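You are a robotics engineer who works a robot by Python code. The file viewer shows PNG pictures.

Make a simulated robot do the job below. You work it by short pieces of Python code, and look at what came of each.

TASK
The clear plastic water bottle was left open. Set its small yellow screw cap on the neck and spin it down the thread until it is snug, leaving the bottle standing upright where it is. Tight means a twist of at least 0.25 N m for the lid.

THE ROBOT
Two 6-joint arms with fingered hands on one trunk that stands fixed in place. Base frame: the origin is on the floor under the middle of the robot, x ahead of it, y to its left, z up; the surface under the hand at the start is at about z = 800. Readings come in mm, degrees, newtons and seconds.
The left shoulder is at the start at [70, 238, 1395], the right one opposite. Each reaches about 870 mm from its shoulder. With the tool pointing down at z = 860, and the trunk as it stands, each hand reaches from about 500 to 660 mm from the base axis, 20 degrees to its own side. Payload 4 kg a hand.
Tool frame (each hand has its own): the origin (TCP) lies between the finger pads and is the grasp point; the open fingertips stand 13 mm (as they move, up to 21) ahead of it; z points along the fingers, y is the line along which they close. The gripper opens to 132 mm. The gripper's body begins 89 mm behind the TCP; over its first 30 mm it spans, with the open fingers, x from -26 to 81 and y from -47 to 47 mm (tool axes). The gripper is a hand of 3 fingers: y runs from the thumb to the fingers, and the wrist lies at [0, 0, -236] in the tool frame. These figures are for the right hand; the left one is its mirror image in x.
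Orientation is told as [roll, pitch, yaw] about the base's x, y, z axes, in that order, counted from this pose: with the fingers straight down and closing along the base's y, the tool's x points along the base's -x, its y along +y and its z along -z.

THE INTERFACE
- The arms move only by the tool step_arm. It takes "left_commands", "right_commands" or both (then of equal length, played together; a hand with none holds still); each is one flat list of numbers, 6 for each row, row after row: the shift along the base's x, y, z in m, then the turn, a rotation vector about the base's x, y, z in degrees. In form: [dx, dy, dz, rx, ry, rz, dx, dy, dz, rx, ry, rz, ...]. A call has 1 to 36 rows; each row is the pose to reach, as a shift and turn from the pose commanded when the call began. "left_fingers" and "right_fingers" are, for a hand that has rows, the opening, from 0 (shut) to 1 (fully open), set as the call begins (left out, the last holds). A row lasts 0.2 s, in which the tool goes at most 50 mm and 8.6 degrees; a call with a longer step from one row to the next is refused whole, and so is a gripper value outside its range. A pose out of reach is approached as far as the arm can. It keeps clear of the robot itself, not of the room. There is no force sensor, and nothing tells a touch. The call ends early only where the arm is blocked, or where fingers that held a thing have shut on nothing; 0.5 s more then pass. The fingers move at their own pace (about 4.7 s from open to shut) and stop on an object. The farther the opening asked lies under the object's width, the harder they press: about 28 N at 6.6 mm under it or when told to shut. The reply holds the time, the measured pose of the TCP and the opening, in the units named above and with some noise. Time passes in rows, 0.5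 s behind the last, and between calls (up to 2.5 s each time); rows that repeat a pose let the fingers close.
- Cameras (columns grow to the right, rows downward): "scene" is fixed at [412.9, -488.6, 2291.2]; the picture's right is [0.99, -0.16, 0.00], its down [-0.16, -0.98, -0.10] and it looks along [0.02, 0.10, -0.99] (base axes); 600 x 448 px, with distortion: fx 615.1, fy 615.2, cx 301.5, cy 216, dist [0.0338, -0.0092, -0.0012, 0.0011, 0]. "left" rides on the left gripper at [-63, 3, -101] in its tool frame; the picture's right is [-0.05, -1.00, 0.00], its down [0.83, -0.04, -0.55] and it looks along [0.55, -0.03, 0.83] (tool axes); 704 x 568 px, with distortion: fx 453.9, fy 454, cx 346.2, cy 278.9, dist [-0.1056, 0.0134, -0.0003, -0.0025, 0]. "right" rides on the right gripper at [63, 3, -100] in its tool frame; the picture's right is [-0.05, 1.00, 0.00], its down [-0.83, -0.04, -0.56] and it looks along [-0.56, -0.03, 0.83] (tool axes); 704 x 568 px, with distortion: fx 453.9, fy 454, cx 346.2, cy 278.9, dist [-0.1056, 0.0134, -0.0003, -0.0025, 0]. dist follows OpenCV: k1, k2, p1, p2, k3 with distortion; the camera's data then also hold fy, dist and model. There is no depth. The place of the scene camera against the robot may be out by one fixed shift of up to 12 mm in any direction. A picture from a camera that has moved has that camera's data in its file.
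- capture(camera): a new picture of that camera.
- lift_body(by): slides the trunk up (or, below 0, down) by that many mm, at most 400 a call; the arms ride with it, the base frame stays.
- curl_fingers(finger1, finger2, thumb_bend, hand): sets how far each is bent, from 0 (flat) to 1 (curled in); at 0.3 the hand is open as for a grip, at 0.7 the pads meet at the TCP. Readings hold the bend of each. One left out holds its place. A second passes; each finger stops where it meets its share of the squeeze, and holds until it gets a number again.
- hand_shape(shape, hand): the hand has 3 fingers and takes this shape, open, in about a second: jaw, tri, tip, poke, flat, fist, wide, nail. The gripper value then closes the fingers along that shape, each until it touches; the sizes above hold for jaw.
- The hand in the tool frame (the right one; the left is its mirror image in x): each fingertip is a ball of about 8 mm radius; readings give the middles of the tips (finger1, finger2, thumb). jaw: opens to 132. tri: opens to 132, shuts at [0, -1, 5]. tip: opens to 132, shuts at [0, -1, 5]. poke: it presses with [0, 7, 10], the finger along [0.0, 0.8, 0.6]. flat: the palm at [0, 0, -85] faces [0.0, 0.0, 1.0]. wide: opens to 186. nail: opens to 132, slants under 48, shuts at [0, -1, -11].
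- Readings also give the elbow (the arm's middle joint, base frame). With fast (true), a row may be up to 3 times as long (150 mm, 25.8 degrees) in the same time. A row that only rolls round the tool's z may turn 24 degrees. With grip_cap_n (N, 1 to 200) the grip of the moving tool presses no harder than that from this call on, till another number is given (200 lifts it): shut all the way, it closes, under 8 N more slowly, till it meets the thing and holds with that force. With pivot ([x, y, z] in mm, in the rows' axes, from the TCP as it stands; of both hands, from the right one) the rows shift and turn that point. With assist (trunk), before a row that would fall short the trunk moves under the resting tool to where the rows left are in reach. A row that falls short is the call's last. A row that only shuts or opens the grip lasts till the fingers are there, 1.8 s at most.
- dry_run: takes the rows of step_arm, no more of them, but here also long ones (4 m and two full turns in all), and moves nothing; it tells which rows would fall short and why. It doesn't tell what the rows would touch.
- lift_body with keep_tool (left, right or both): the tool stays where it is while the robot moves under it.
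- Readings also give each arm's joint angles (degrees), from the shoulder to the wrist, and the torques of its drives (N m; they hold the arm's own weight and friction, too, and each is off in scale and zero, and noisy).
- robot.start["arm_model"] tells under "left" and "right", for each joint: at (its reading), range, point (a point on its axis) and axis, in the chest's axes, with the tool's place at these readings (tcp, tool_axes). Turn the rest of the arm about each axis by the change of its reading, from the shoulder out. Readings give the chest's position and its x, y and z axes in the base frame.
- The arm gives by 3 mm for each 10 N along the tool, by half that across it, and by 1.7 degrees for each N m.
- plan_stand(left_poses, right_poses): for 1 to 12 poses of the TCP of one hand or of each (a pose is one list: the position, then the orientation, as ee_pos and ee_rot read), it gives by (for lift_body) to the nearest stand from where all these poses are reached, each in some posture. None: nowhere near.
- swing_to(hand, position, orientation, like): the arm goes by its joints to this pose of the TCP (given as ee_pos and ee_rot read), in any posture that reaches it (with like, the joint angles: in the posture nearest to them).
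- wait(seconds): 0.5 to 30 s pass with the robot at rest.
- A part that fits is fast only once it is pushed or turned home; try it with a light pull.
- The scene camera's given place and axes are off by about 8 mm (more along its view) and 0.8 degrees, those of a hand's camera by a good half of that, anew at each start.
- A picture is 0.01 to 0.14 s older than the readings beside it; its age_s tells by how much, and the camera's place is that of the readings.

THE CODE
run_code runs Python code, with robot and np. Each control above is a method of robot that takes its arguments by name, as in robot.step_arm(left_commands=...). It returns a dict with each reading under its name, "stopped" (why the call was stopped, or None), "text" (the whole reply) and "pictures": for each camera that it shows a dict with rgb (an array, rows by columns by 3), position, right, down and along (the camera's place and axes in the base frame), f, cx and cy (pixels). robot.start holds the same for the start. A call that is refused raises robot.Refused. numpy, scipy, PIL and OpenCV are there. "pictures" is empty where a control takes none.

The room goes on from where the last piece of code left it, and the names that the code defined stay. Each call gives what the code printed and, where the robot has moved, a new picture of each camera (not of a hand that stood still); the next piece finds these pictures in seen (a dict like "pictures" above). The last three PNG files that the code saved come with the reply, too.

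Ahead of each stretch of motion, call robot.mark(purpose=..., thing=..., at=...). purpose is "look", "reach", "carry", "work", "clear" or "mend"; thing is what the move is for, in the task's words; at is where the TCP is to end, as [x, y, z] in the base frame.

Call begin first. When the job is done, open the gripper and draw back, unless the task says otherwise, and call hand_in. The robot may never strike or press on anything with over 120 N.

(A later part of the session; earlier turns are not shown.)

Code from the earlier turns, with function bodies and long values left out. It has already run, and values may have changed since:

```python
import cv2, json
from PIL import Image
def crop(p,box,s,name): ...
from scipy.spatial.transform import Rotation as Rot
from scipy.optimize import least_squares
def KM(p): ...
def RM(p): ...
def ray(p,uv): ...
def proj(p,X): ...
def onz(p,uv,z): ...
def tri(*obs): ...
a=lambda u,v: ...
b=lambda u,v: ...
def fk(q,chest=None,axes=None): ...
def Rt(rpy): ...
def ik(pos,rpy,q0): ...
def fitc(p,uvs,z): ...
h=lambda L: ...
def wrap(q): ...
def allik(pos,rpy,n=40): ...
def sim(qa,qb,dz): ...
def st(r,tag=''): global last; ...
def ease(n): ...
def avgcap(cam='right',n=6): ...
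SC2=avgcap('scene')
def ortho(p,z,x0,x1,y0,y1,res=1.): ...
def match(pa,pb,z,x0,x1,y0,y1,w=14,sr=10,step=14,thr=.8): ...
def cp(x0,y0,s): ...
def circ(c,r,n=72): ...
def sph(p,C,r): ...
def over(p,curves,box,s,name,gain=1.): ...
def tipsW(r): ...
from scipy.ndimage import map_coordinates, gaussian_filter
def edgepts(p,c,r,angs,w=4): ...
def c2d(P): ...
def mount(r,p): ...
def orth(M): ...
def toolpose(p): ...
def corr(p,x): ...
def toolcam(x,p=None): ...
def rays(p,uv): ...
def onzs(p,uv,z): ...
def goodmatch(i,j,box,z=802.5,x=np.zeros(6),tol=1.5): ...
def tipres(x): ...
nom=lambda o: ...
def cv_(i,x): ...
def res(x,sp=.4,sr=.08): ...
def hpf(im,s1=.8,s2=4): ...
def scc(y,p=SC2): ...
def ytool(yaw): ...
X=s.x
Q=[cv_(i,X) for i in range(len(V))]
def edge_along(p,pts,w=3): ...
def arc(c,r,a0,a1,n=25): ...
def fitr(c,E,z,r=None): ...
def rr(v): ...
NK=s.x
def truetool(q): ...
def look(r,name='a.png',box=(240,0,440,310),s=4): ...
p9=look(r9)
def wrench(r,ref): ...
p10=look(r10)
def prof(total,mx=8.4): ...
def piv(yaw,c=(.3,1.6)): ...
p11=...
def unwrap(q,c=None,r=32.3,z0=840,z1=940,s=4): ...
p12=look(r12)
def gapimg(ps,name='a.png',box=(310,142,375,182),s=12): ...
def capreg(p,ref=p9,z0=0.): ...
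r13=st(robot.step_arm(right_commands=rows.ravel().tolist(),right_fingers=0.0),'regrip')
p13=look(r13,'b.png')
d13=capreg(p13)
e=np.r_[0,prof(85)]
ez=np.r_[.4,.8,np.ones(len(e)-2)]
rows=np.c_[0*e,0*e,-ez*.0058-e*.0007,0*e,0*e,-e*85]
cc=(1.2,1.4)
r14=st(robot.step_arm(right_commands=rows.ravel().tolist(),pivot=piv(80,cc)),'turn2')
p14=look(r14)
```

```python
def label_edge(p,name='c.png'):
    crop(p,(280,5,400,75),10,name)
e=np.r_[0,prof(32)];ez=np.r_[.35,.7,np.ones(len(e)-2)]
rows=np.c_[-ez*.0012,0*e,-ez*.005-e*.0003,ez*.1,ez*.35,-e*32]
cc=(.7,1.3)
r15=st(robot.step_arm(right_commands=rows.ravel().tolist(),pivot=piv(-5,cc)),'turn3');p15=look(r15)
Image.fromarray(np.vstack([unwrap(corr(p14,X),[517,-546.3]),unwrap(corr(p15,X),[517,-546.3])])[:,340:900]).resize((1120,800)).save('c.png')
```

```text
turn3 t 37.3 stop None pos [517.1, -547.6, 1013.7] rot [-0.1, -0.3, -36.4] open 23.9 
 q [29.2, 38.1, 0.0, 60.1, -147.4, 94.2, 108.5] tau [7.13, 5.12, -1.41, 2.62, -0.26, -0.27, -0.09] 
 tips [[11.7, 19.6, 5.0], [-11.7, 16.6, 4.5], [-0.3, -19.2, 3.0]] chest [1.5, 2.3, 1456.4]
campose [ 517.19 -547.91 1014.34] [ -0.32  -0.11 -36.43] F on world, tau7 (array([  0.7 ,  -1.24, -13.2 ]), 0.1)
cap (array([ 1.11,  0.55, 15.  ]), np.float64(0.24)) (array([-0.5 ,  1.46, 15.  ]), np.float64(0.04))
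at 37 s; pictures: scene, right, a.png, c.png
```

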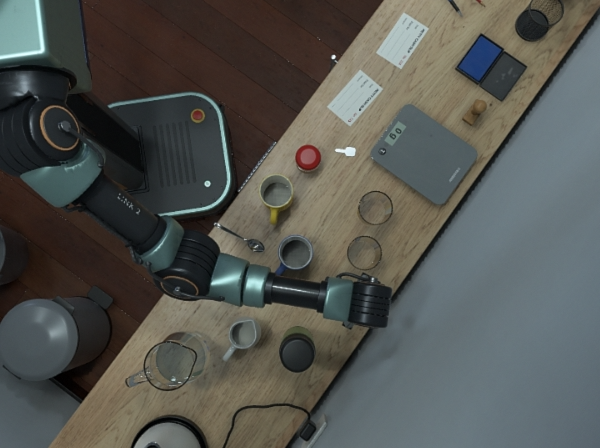

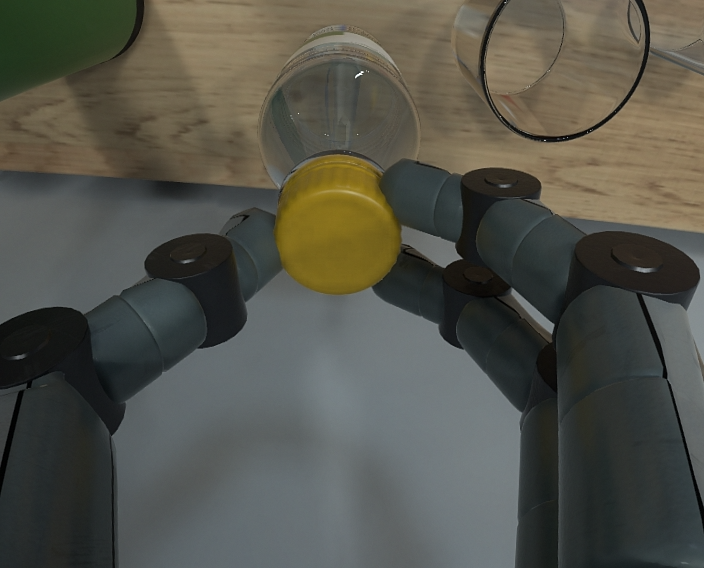

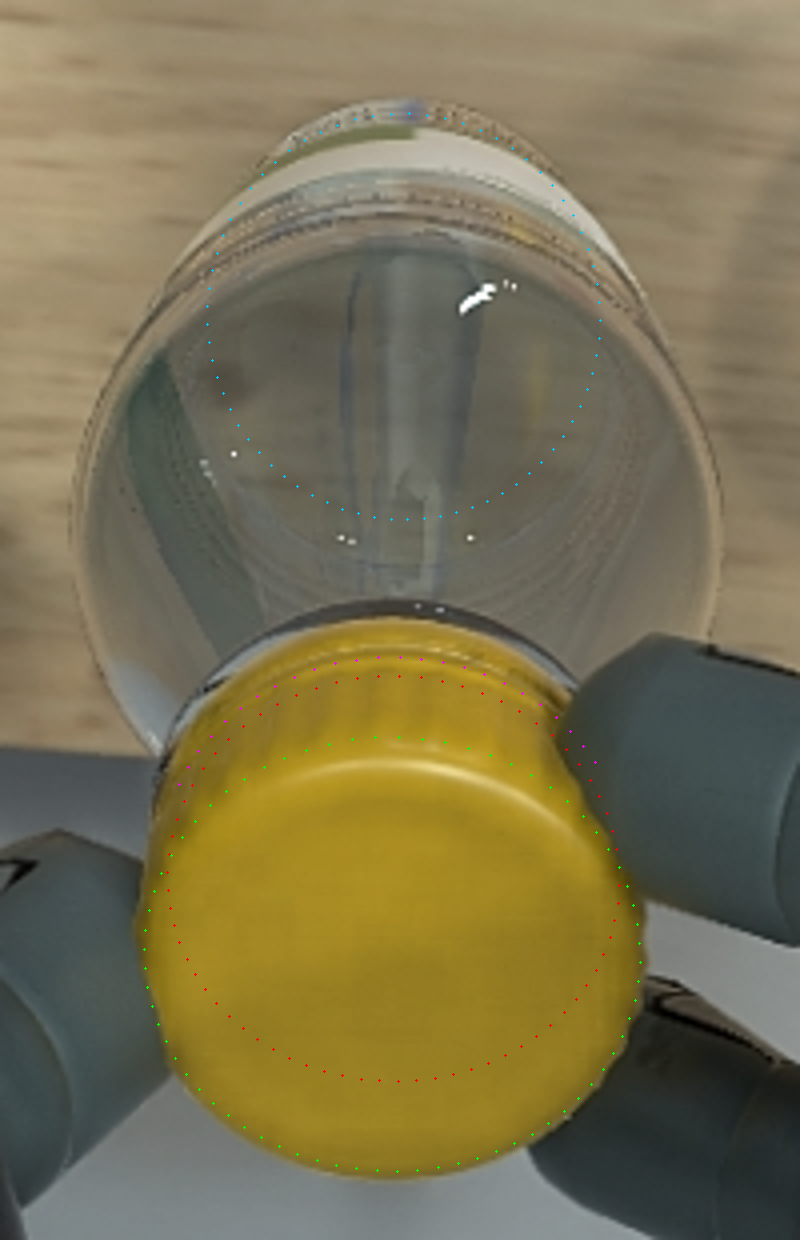

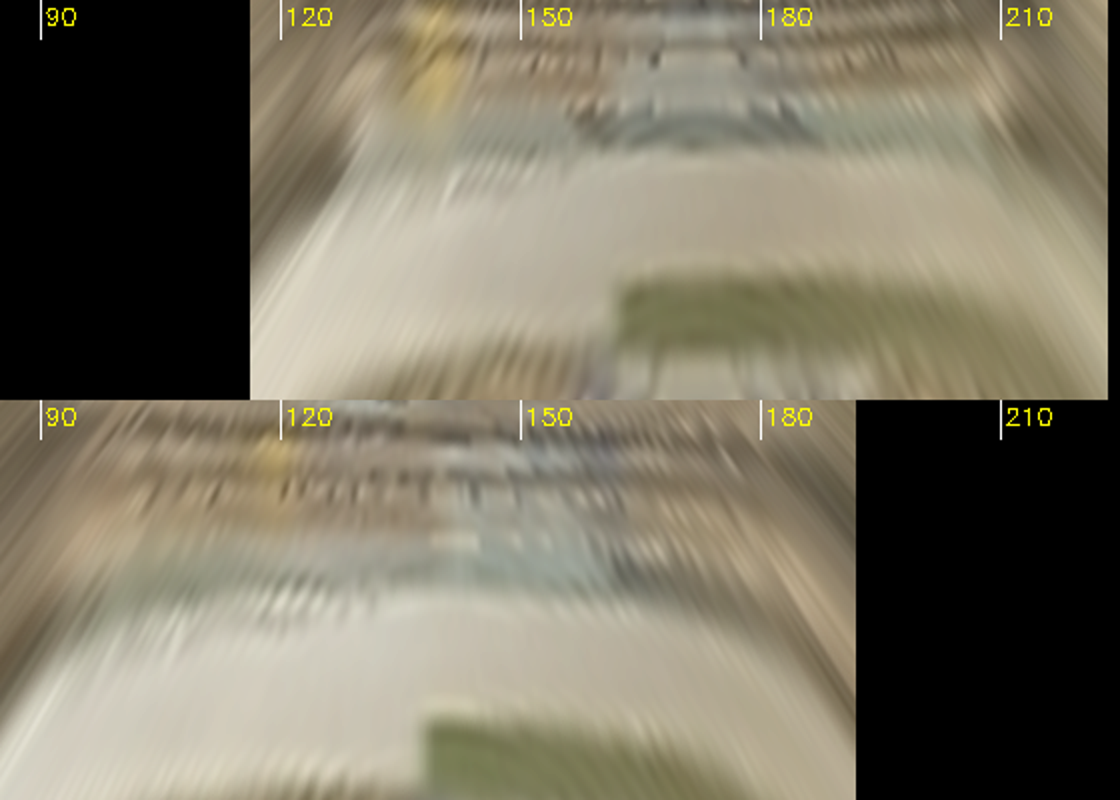

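```python
r16=st(robot.step_arm(right_commands=np.outer(ease(5),[0,.0004,-.011,.15,0,0]).ravel().tolist()),'push');p16=look(r16);print(capreg(p16,p15,-2))
```

```text
push t 38.5 stop None pos [518.3, -547.2, 1011.6] rot [0.0, -1.1, -36.8] open 25.3 
 q [29.5, 37.6, 0.0, 59.0, -148.1, 93.0, 108.4] tau [1.44, -0.65, -1.4, -1.16, 0.07, -0.51, -0.13] 
 tips [[12.2, 18.7, 3.9], [-12.5, 15.2, 3.3], [-0.3, -19.2, 3.0]] chest [-1.5, 4.3, 1455.6]
campose [ 520.04 -546.99 1011.78] [ -0.13  -0.87 -36.72] F on world, tau7 (array([  2.66,  -0.25, -28.66]), 0.06)
cap (array([ 0.37,  1.02, 15.  ]), np.float64(0.12)) (array([-1.71,  0.94, 15.  ]), np.float64(0.03))
[ 0.01 -0.33 -1.52  1.16]
at 39 s; pictures: scene, a.png
```

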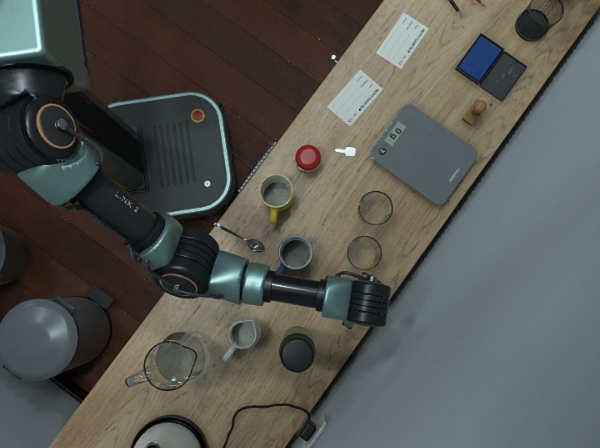

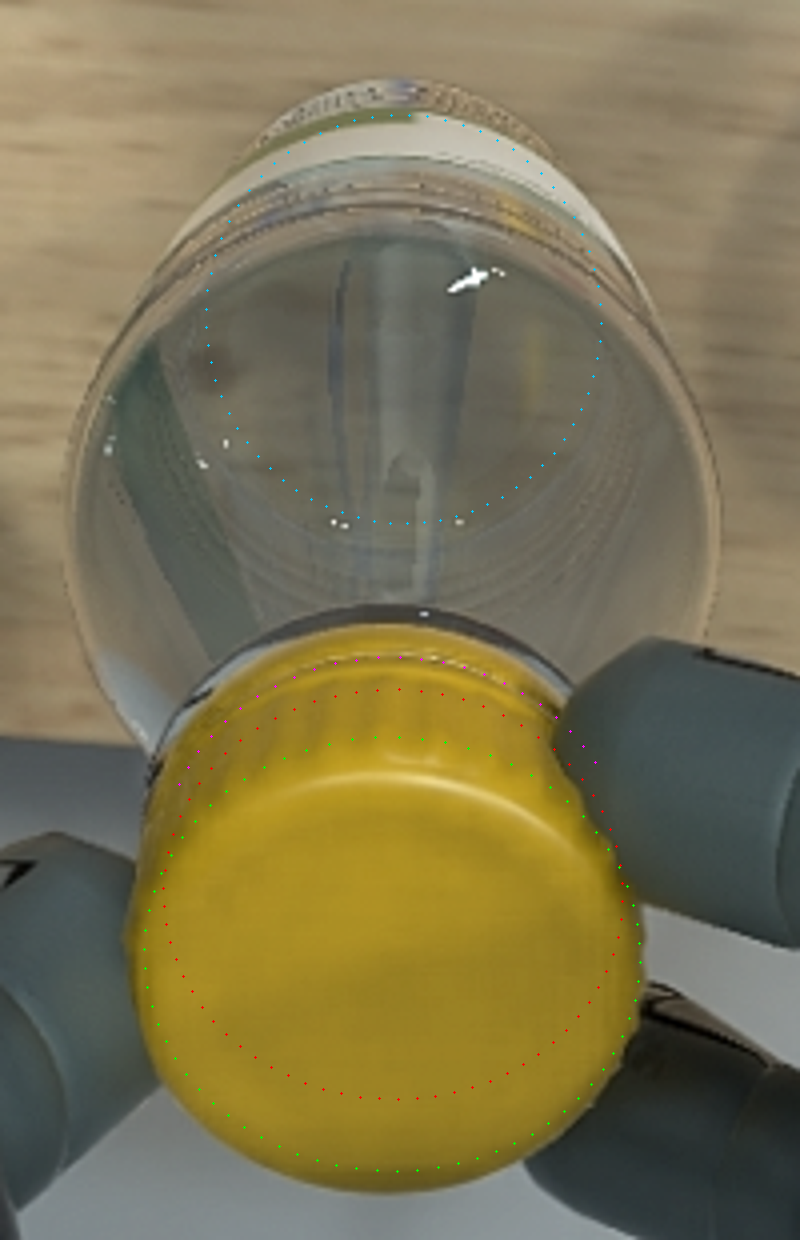

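```python
e=np.array([0,0,.25,.65,1]);ez=np.array([.5,1,1,1,1])
rows=np.c_[-ez*.0018,ez*.0003,-ez*.001,0*ez,ez*.7,-e*15]
r17=st(robot.step_arm(right_commands=rows.ravel().tolist(),pivot=piv(-37,(.8,1.0))),'tighten');p17=look(r17);print(capreg(p17,p16,-3.5))
Image.fromarray(np.vstack([unwrap(corr(p,X),[516.5,-546.3]) for p in (p16,p17)])[:,300:860]).resize((1120,800)).save('c.png')
```

```text
tighten t 39.9 stop None pos [517.0, -545.9, 1011.8] rot [-0.1, -0.5, -51.4] open 25.7 
 q [29.6, 37.6, 0.0, 59.0, -148.1, 93.6, 123.0] tau [0.28, 0.54, -1.28, -0.65, -0.24, -0.21, 0.08] 
 tips [[11.9, 19.9, 3.6], [-12.0, 17.0, 3.8], [-0.3, -19.2, 3.0]] chest [-1.2, 4.0, 1455.7]
campose [ 517.33 -545.81 1011.28] [ -0.17  -0.33 -51.35] F on world, tau7 (array([  0.71,  -1.03, -28.01]), 0.27)
cap (array([ 0.42,  0.39, 15.  ]), np.float64(0.22)) (array([-1.94,  1.16, 15.  ]), np.float64(0.04))
[-4.12 -0.11  2.7  -0.26]
at 40 s; pictures: scene, right, a.png, c.png
```

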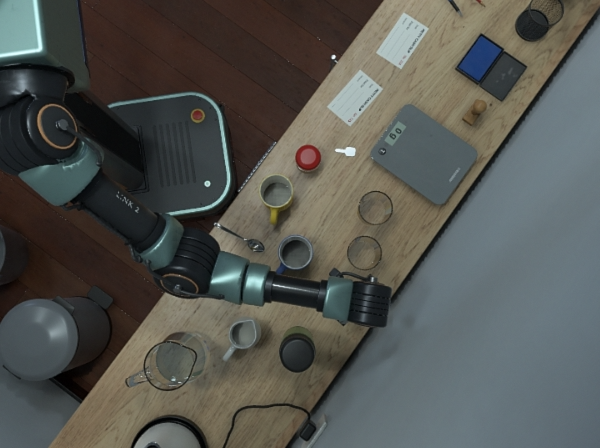

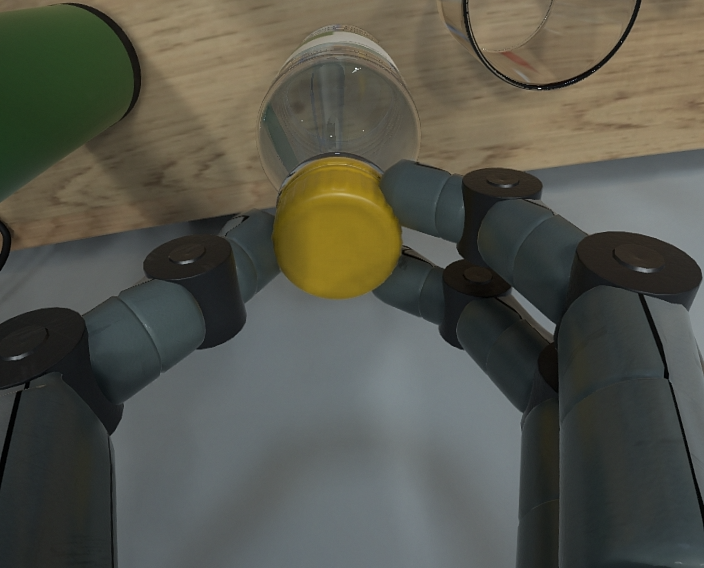

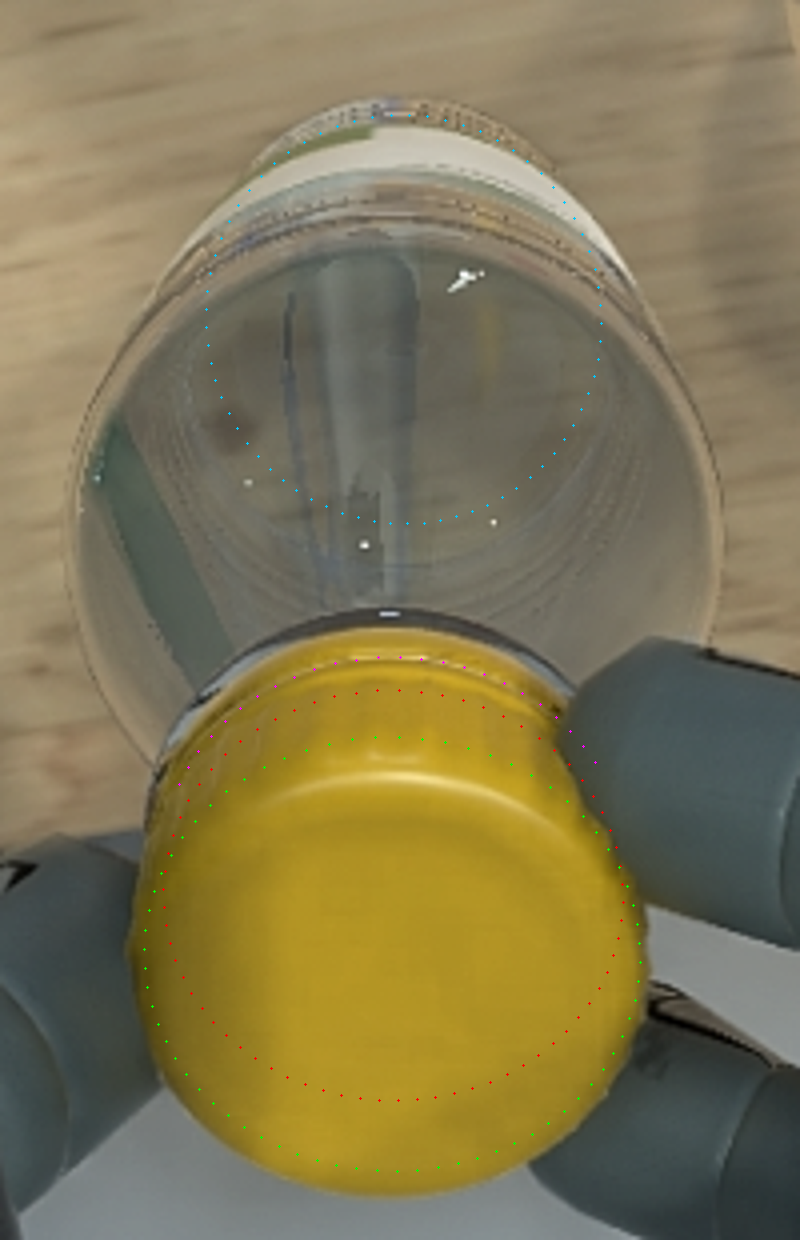

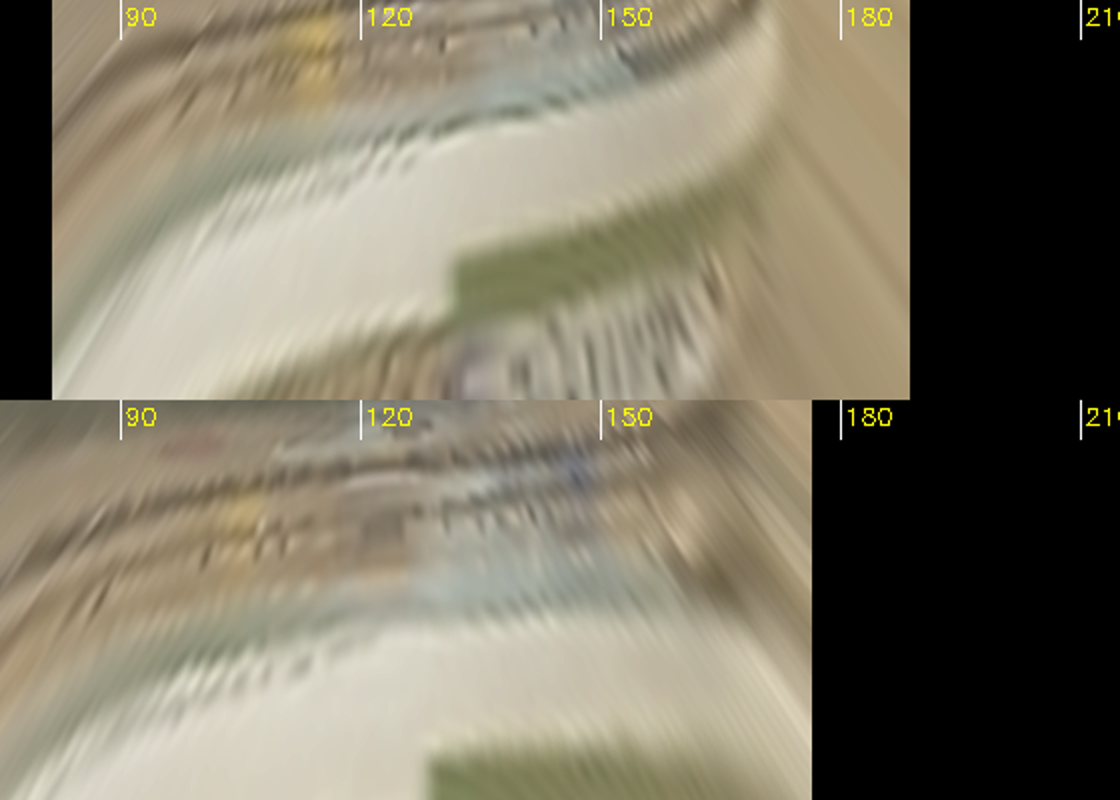

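```python
e=np.array([0,0,0,.25,.65,1]);ez=np.array([.3,.7,1,1,1,1])
rows=np.c_[-ez*.0010,-ez*.0002,-ez*.0065,0*ez,ez*.5,-e*13]
r18=st(robot.step_arm(right_commands=rows.ravel().tolist(),pivot=piv(-52,(.6,1.1))),'tighten2');p18=look(r18)
gapimg([p14,p15,p16,p17,p18],'c.png',(280,10,400,70),6)
```

```text
tighten2 t 41.5 stop None pos [516.4, -546.3, 1009.8] rot [0.0, -0.2, -64.0] open 26.5 
 q [30.2, 37.4, 0.0, 57.6, -148.2, 93.3, 135.0] tau [-2.85, -0.88, -1.27, -2.67, -0.24, -0.17, 0.15] 
 tips [[11.9, 19.9, 3.6], [-12.0, 17.0, 3.8], [-0.3, -19.2, 3.0]] chest [-1.3, 5.1, 1453.5]
campose [ 516.6  -546.54 1009.93] [ -0.09   0.07 -63.95] F on world, tau7 (array([  0.36,  -0.96, -34.48]), 0.34)
cap (array([ 1.54,  1.67, 15.  ]), np.float64(0.09)) (array([-2.06,  0.96, 15.  ]), np.float64(0.41))
at 41 s; pictures: scene, right, a.png, c.png
```

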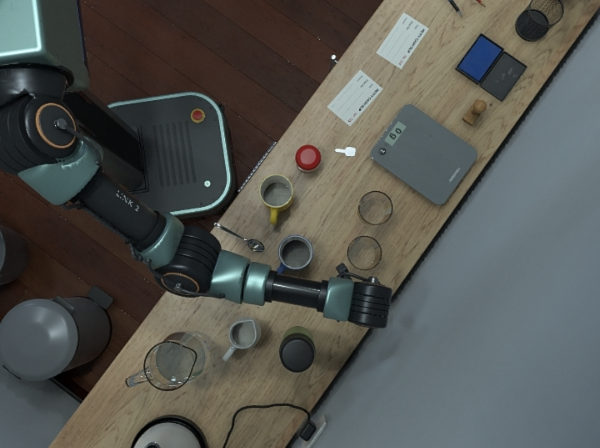

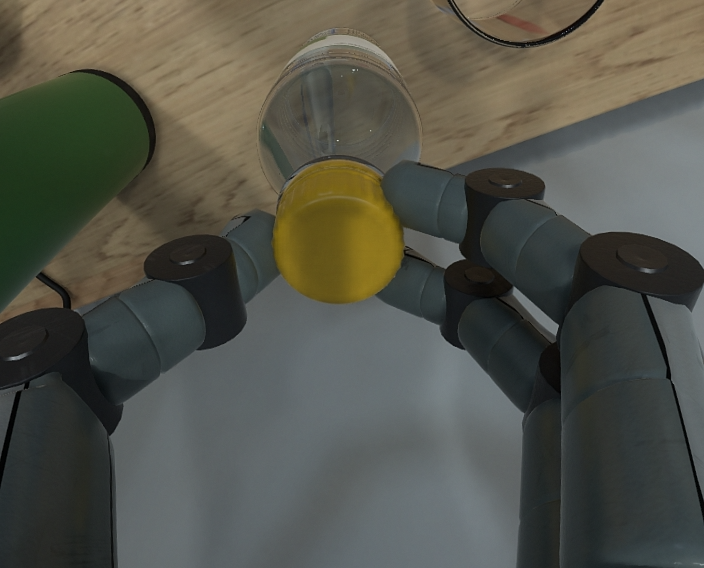

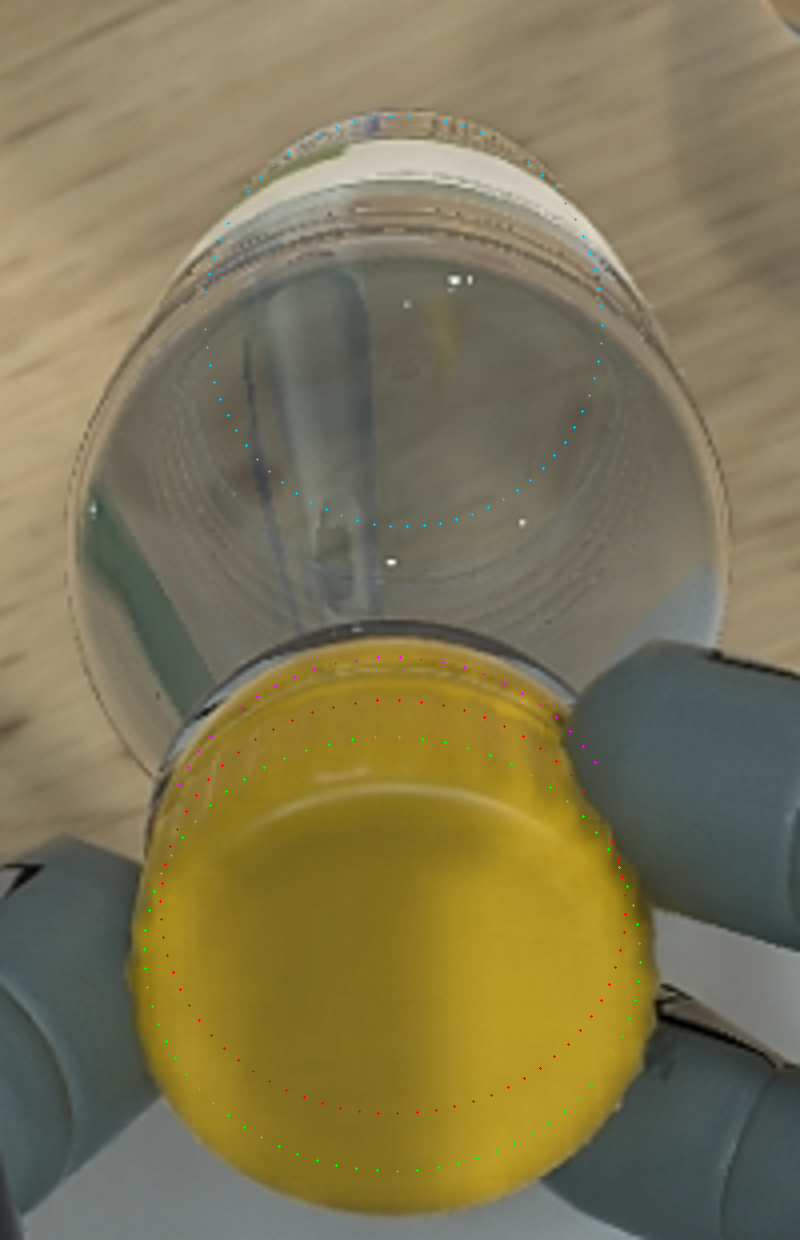

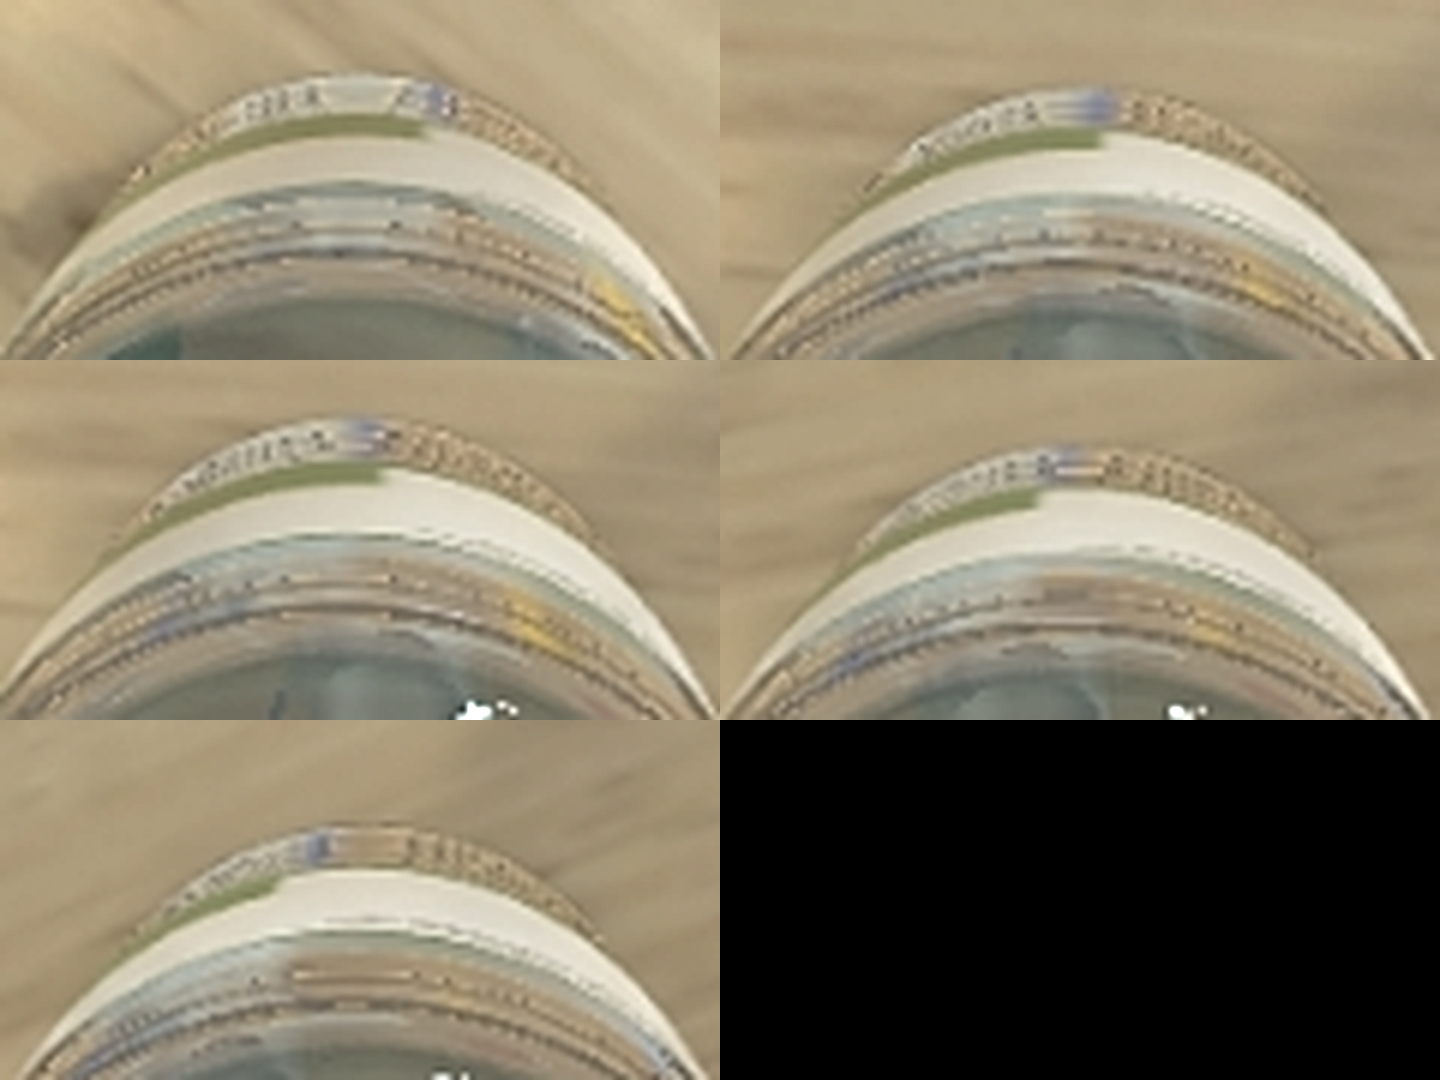

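```python
robot.mark(purpose='mend',thing='clear plastic water bottle',at=[517,-547,1012])
e=np.r_[np.zeros(5),prof(46)];ez=np.r_[ease(5),np.ones(len(e)-5)]
rows=np.c_[ez*.0033,ez*.0011,ez*.025,0*ez,-ez*1.2,e*46]
rows[:,3:]=[(Rot.from_rotvec([0,0,a_*46],degrees=True)*Rot.from_rotvec([0,-b_*1.2,0],degrees=True)).as_rotvec(degrees=True) for a_,b_ in zip(e,ez)]
r19=st(robot.step_arm(right_commands=rows.ravel().tolist(),pivot=piv(-65,(.6,1.3))),'ease back');p19=look(r19)
gapimg([p18,p19],'c.png',(280,10,400,70),6)
```

```text
ease back t 44.2 stop None pos [516.5, -547.8, 1012.9] rot [0.6, 0.5, -19.2] open 25.4 
 q [29.3, 38.2, 0.0, 59.9, -146.6, 95.0, 91.1] tau [12.13, 7.82, -1.24, 6.24, -0.19, -0.06, -0.19] 
 tips [[12.6, 21.4, 5.0], [-12.0, 17.0, 3.8], [-0.3, -19.2, 3.0]] chest [3.9, -1.6, 1455.9]
campose [ 516.24 -547.1  1012.99] [  0.52   0.73 -19.08] F on world, tau7 (array([-0.08, -0.44, -1.  ]), 0.0)
cap (array([ 1.16,  1.33, 15.  ]), np.float64(0.31)) (array([-0.77,  1.98, 15.  ]), np.float64(0.04))
at 44 s; pictures: scene, right, left, a.png, c.png
```

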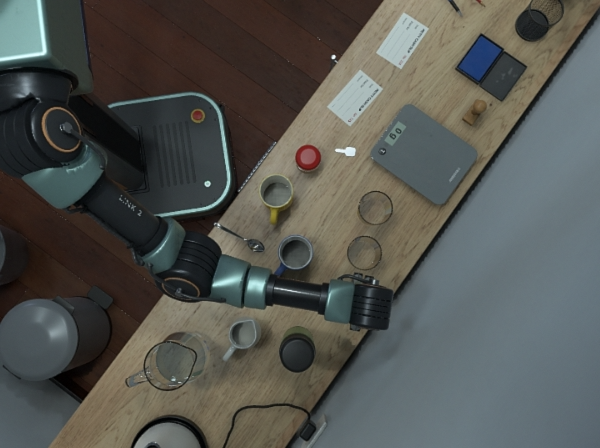

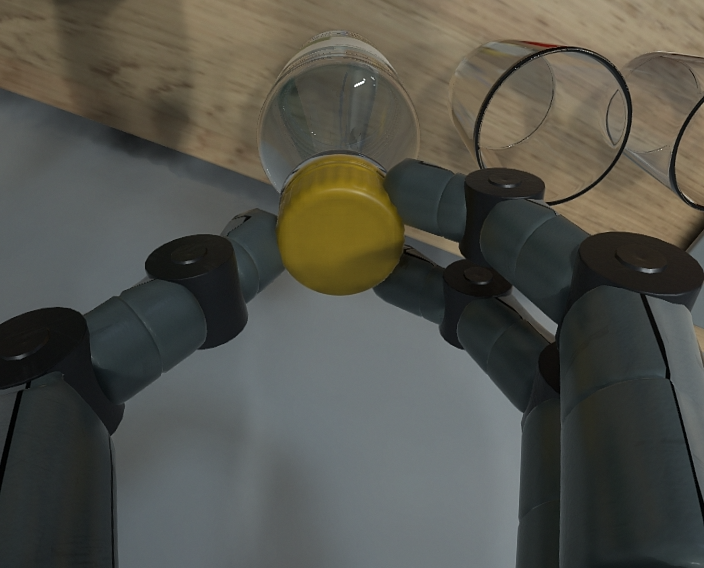

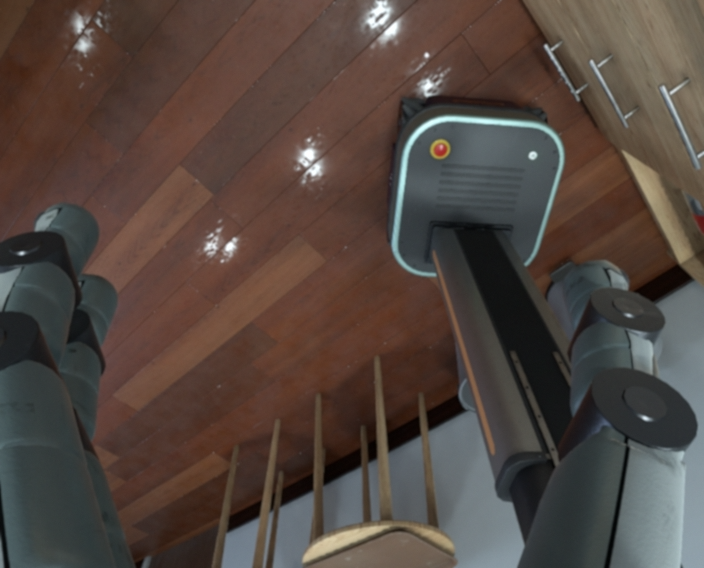

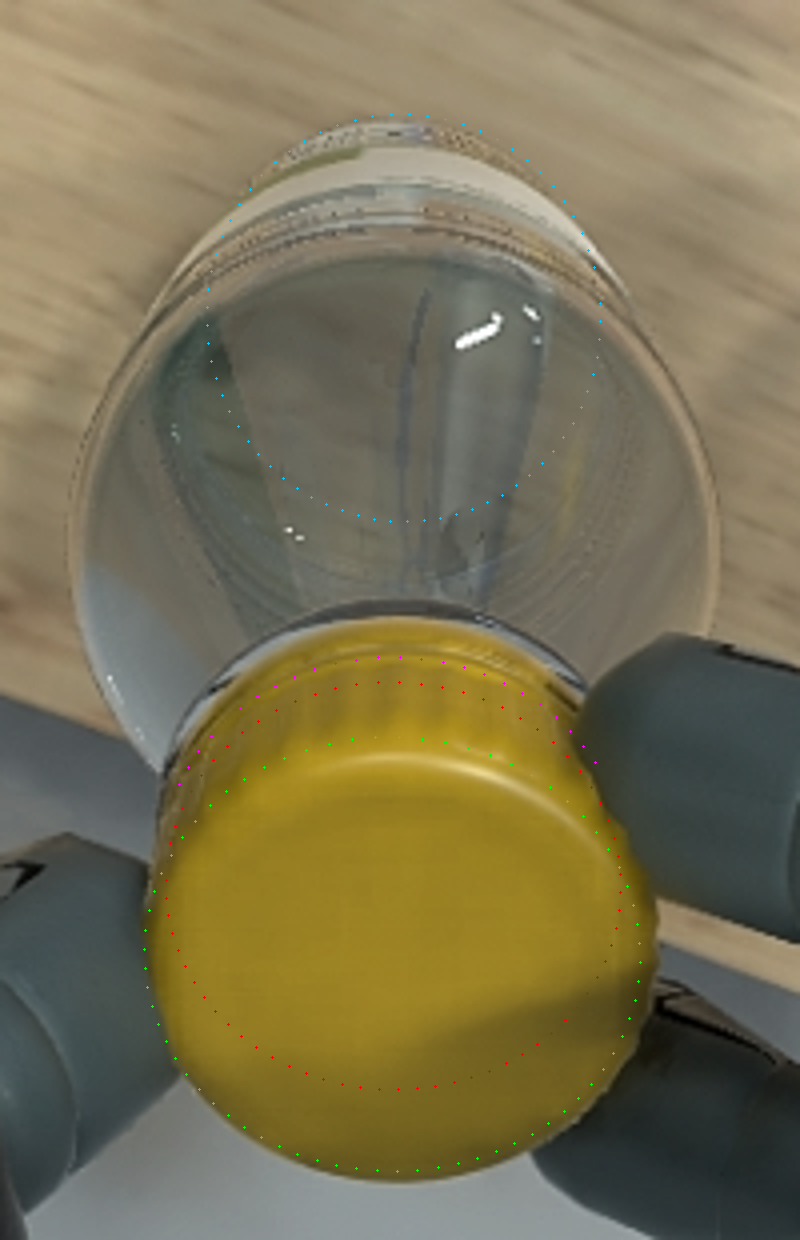

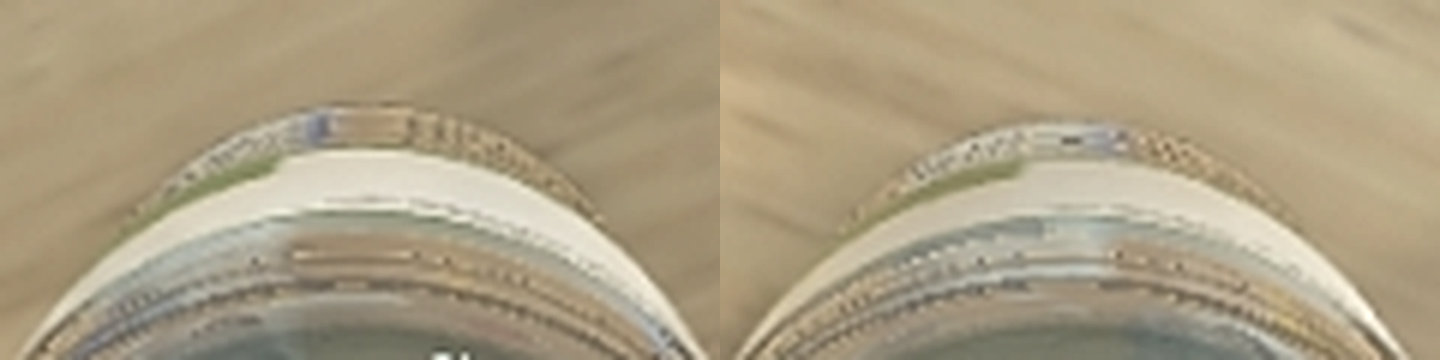

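```python
def capfit(p,r):
    c=toolcam(X,p);zt=(toolpose(p)[0][2]+r['right_ee_pos'][2])/2;dz=zt-1016.6
    v=np.array([.6,1.3])
    for w in (6,3):
        E=np.vstack([edge_along(c,arc([*v,1.8+dz],15.4,150,235),w),edge_along(c,arc([*v,1.8+dz],15.4,88,108,8),w)]);v=fitr(c,E,1.8+dz,15.4)[0][:2]
    return v,dz
ims=[]
for nm,p,r in (('14',p14,r14),('15',p15,r15),('16',p16,r16),('17',p17,r17),('18',p18,r18),('19',p19,r19)):
    v,dz=capfit(p,r);c=toolcam(X,p)
    an=np.arange(152,238,.5);E=edge_along(c,arc([*v,1.8+dz],15.4,an[0],an[-1],len(an)),2.5);rad=np.linalg.norm(onzs(c,E,1.8+dz)[:,:2]-v,axis=1);rad-=np.polyval(np.polyfit(an,rad,3),an)
    Ns=np.arange(20,70);Z=np.array([(rad*np.exp(-1j*n*np.radians(an))).mean() for n in Ns]);print(nm,v,round(dz,1),Ns[np.abs(Z).argmax()],np.abs(Z).max().round(3))
    A,Zz=np.meshgrid(np.radians(np.arange(-75,45,.1)),np.arange(16+dz,0+dz,-.1));uv=proj(c,np.c_[v[0]+15.5*np.cos(A.ravel()),v[1]+15.5*np.sin(A.ravel()),Zz.ravel()]).reshape(A.shape+(2,)).astype(np.float32)
    im=cv2.remap(p['rgb'],uv[...,0],uv[...,1],cv2.INTER_CUBIC).astype(float);im=np.clip(128+8*(im-gaussian_filter(im,(0,50,0))),0,255).astype(np.uint8);im[:8,::100]=0;ims.append(im)
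Image.fromarray(np.vstack(ims)).save('a.png')
gapimg([p16,p17,p18,p19],'b.png',(265,150,415,310),5)
```

```text
14 [1.17 1.57] -1.4 37 0.008
15 [1.41 1.65] -2.6 20 0.015
16 [1.99 1.38] -4.9 33 0.011
17 [1.88 1.61] -5.1 33 0.008
18 [1.6  1.87] -6.7 20 0.011
19 [1.95 2.23] -3.7 25 0.009
at 44 s; pictures: a.png, b.png
```

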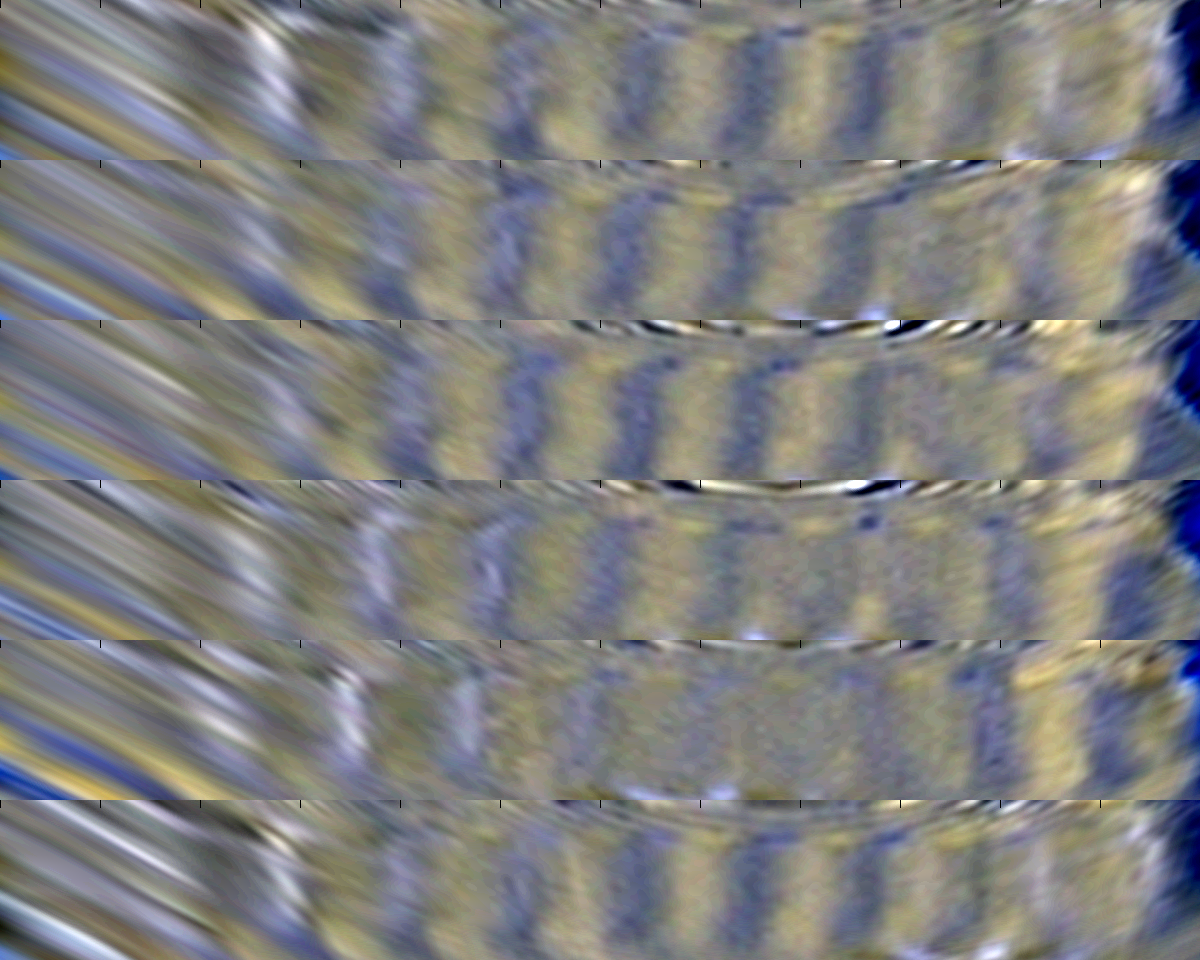

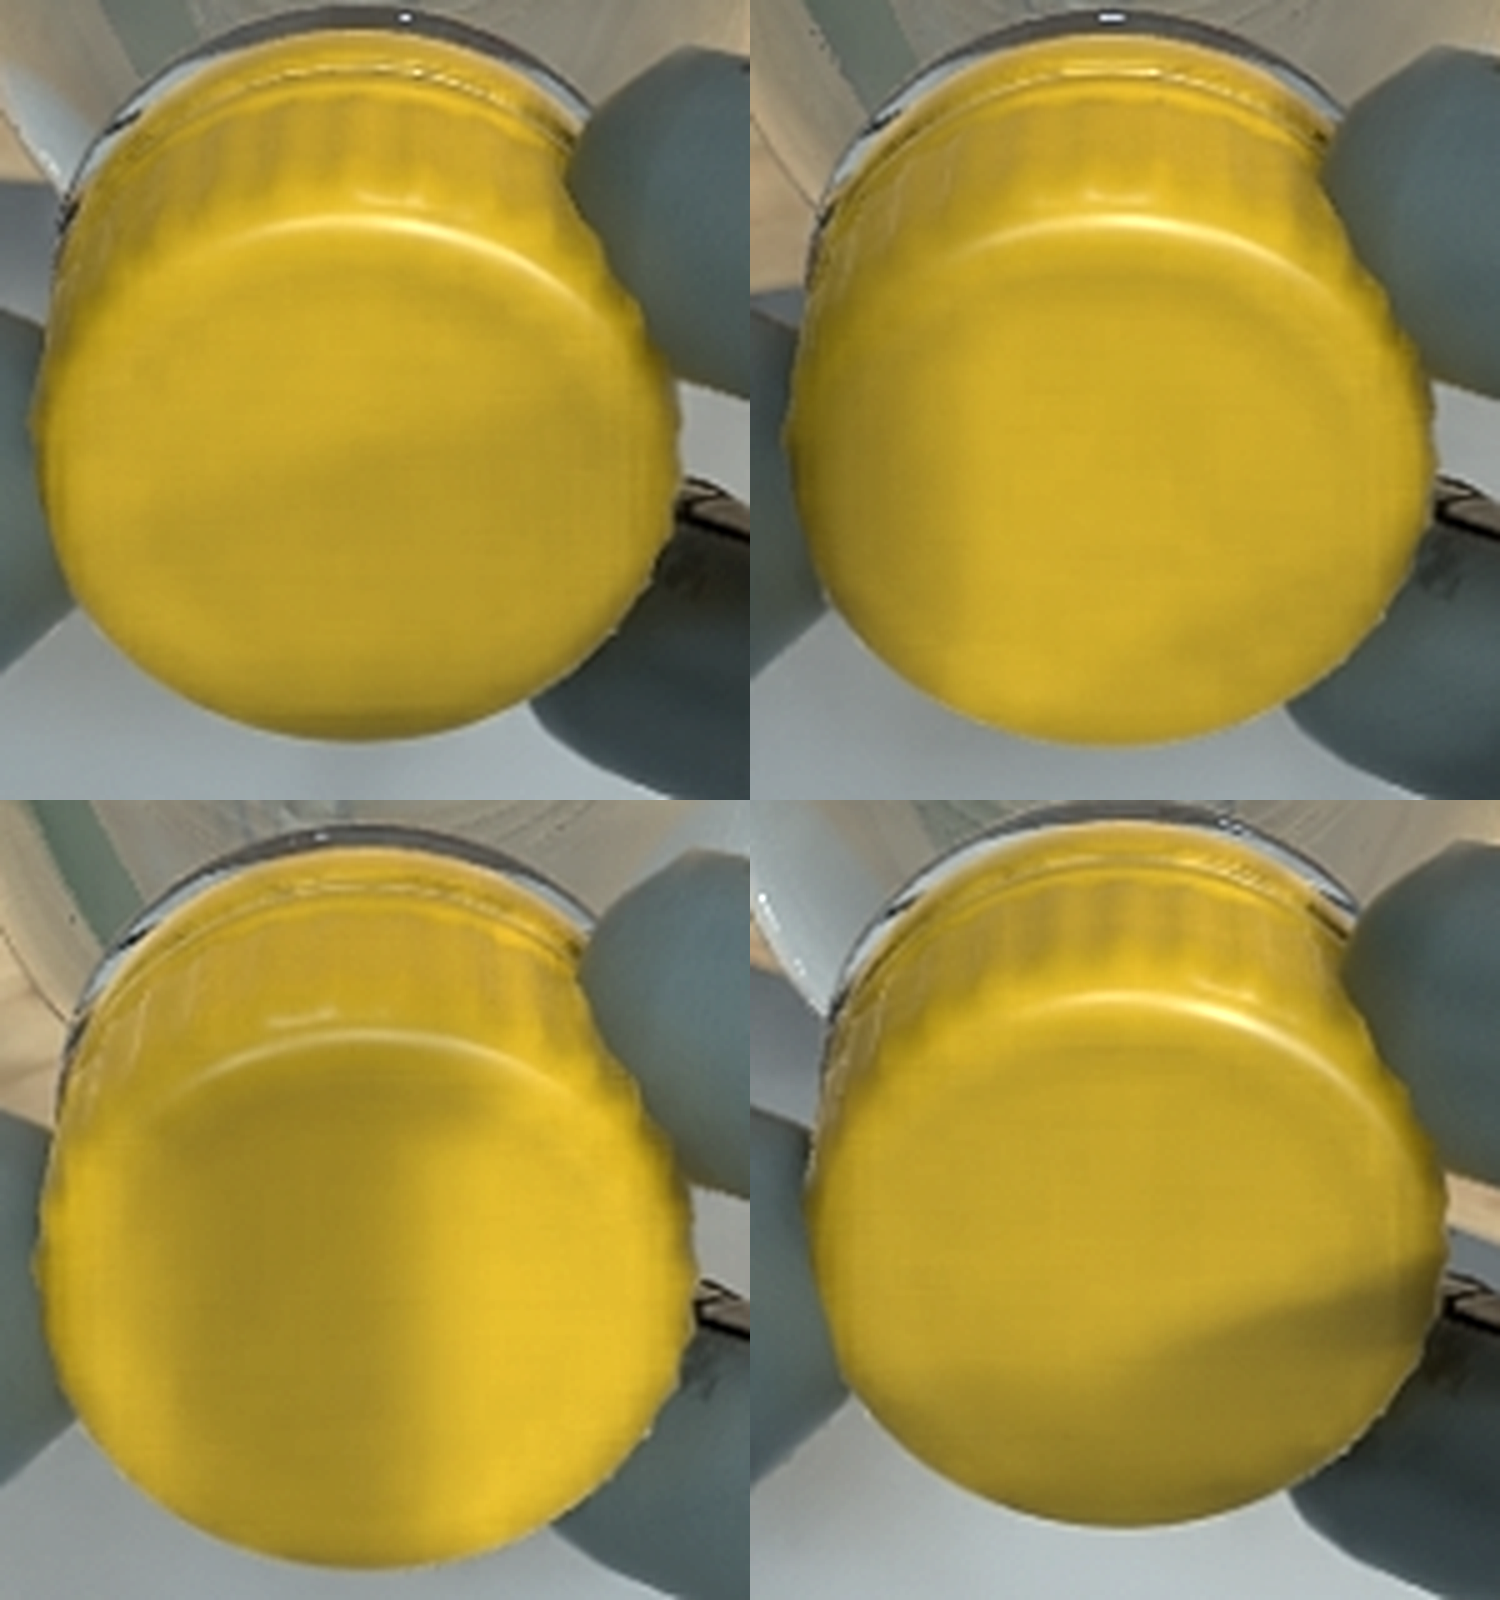

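```python
robot.mark(purpose='clear',thing='yellow screw cap',at=[487,-512,1103])
ez=np.r_[0,0,0,ease(11),1];exy=np.r_[np.zeros(7),ease(8)]
rows=np.c_[-exy*.03,exy*.035,ez*.09,-ez*.5,-ez*.5,0*ez]
t=robot.dry_run(right_commands=rows.ravel().tolist())['text'];print(t)
if t.startswith('every row'):
    r20=st(robot.step_arm(right_commands=rows.ravel().tolist(),right_fingers=1.0),'clear')
    p20=avgcap();q=corr(p20,X);u=proj(q,[*NK[:2],960])[0].astype(int)
    over(q,[circ([*NK[:2],1014.5],15.4),circ([*NK[:2],800],31.8)],(int(u[0]-100),max(0,int(u[1]-120)),int(u[0]+110),int(u[1]+110)),4,'a.png',1.2)
    SC3=avgcap('scene');Image.fromarray(np.hstack([SC2['rgb'][120:400,190:450],SC3['rgb'][120:400,190:450]])).resize((1560,840),Image.BICUBIC).save('b.png')
    Image.fromarray(np.vstack([unwrap(Q[1]),unwrap(q,[516.8,-545.7])])[:,300:940]).save('c.png')
```

```text
every row is in reach
right fingertips at the last pose, as now bent (base frame): [[483.0, -488.0, 1096.0], [504.0, -500.0, 1098.0], [481.0, -530.0, 1099.0]]
clear t 49.0 stop None pos [487.6, -513.7, 1102.5] rot [0.0, -0.4, -19.0] open 131.5 
 q [21.5, 46.8, 0.0, 85.1, -134.7, 107.5, 105.2] tau [10.63, 9.08, -1.29, 5.61, 0.05, -0.04, -0.19] 
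 tips [[12.0, 74.0, 5.2], [-12.0, 74.5, 5.7], [0.2, -74.9, 4.2]] chest [3.7, -1.6, 1455.9]
at 49 s; pictures: scene, right, a.png, b.png, c.png
```

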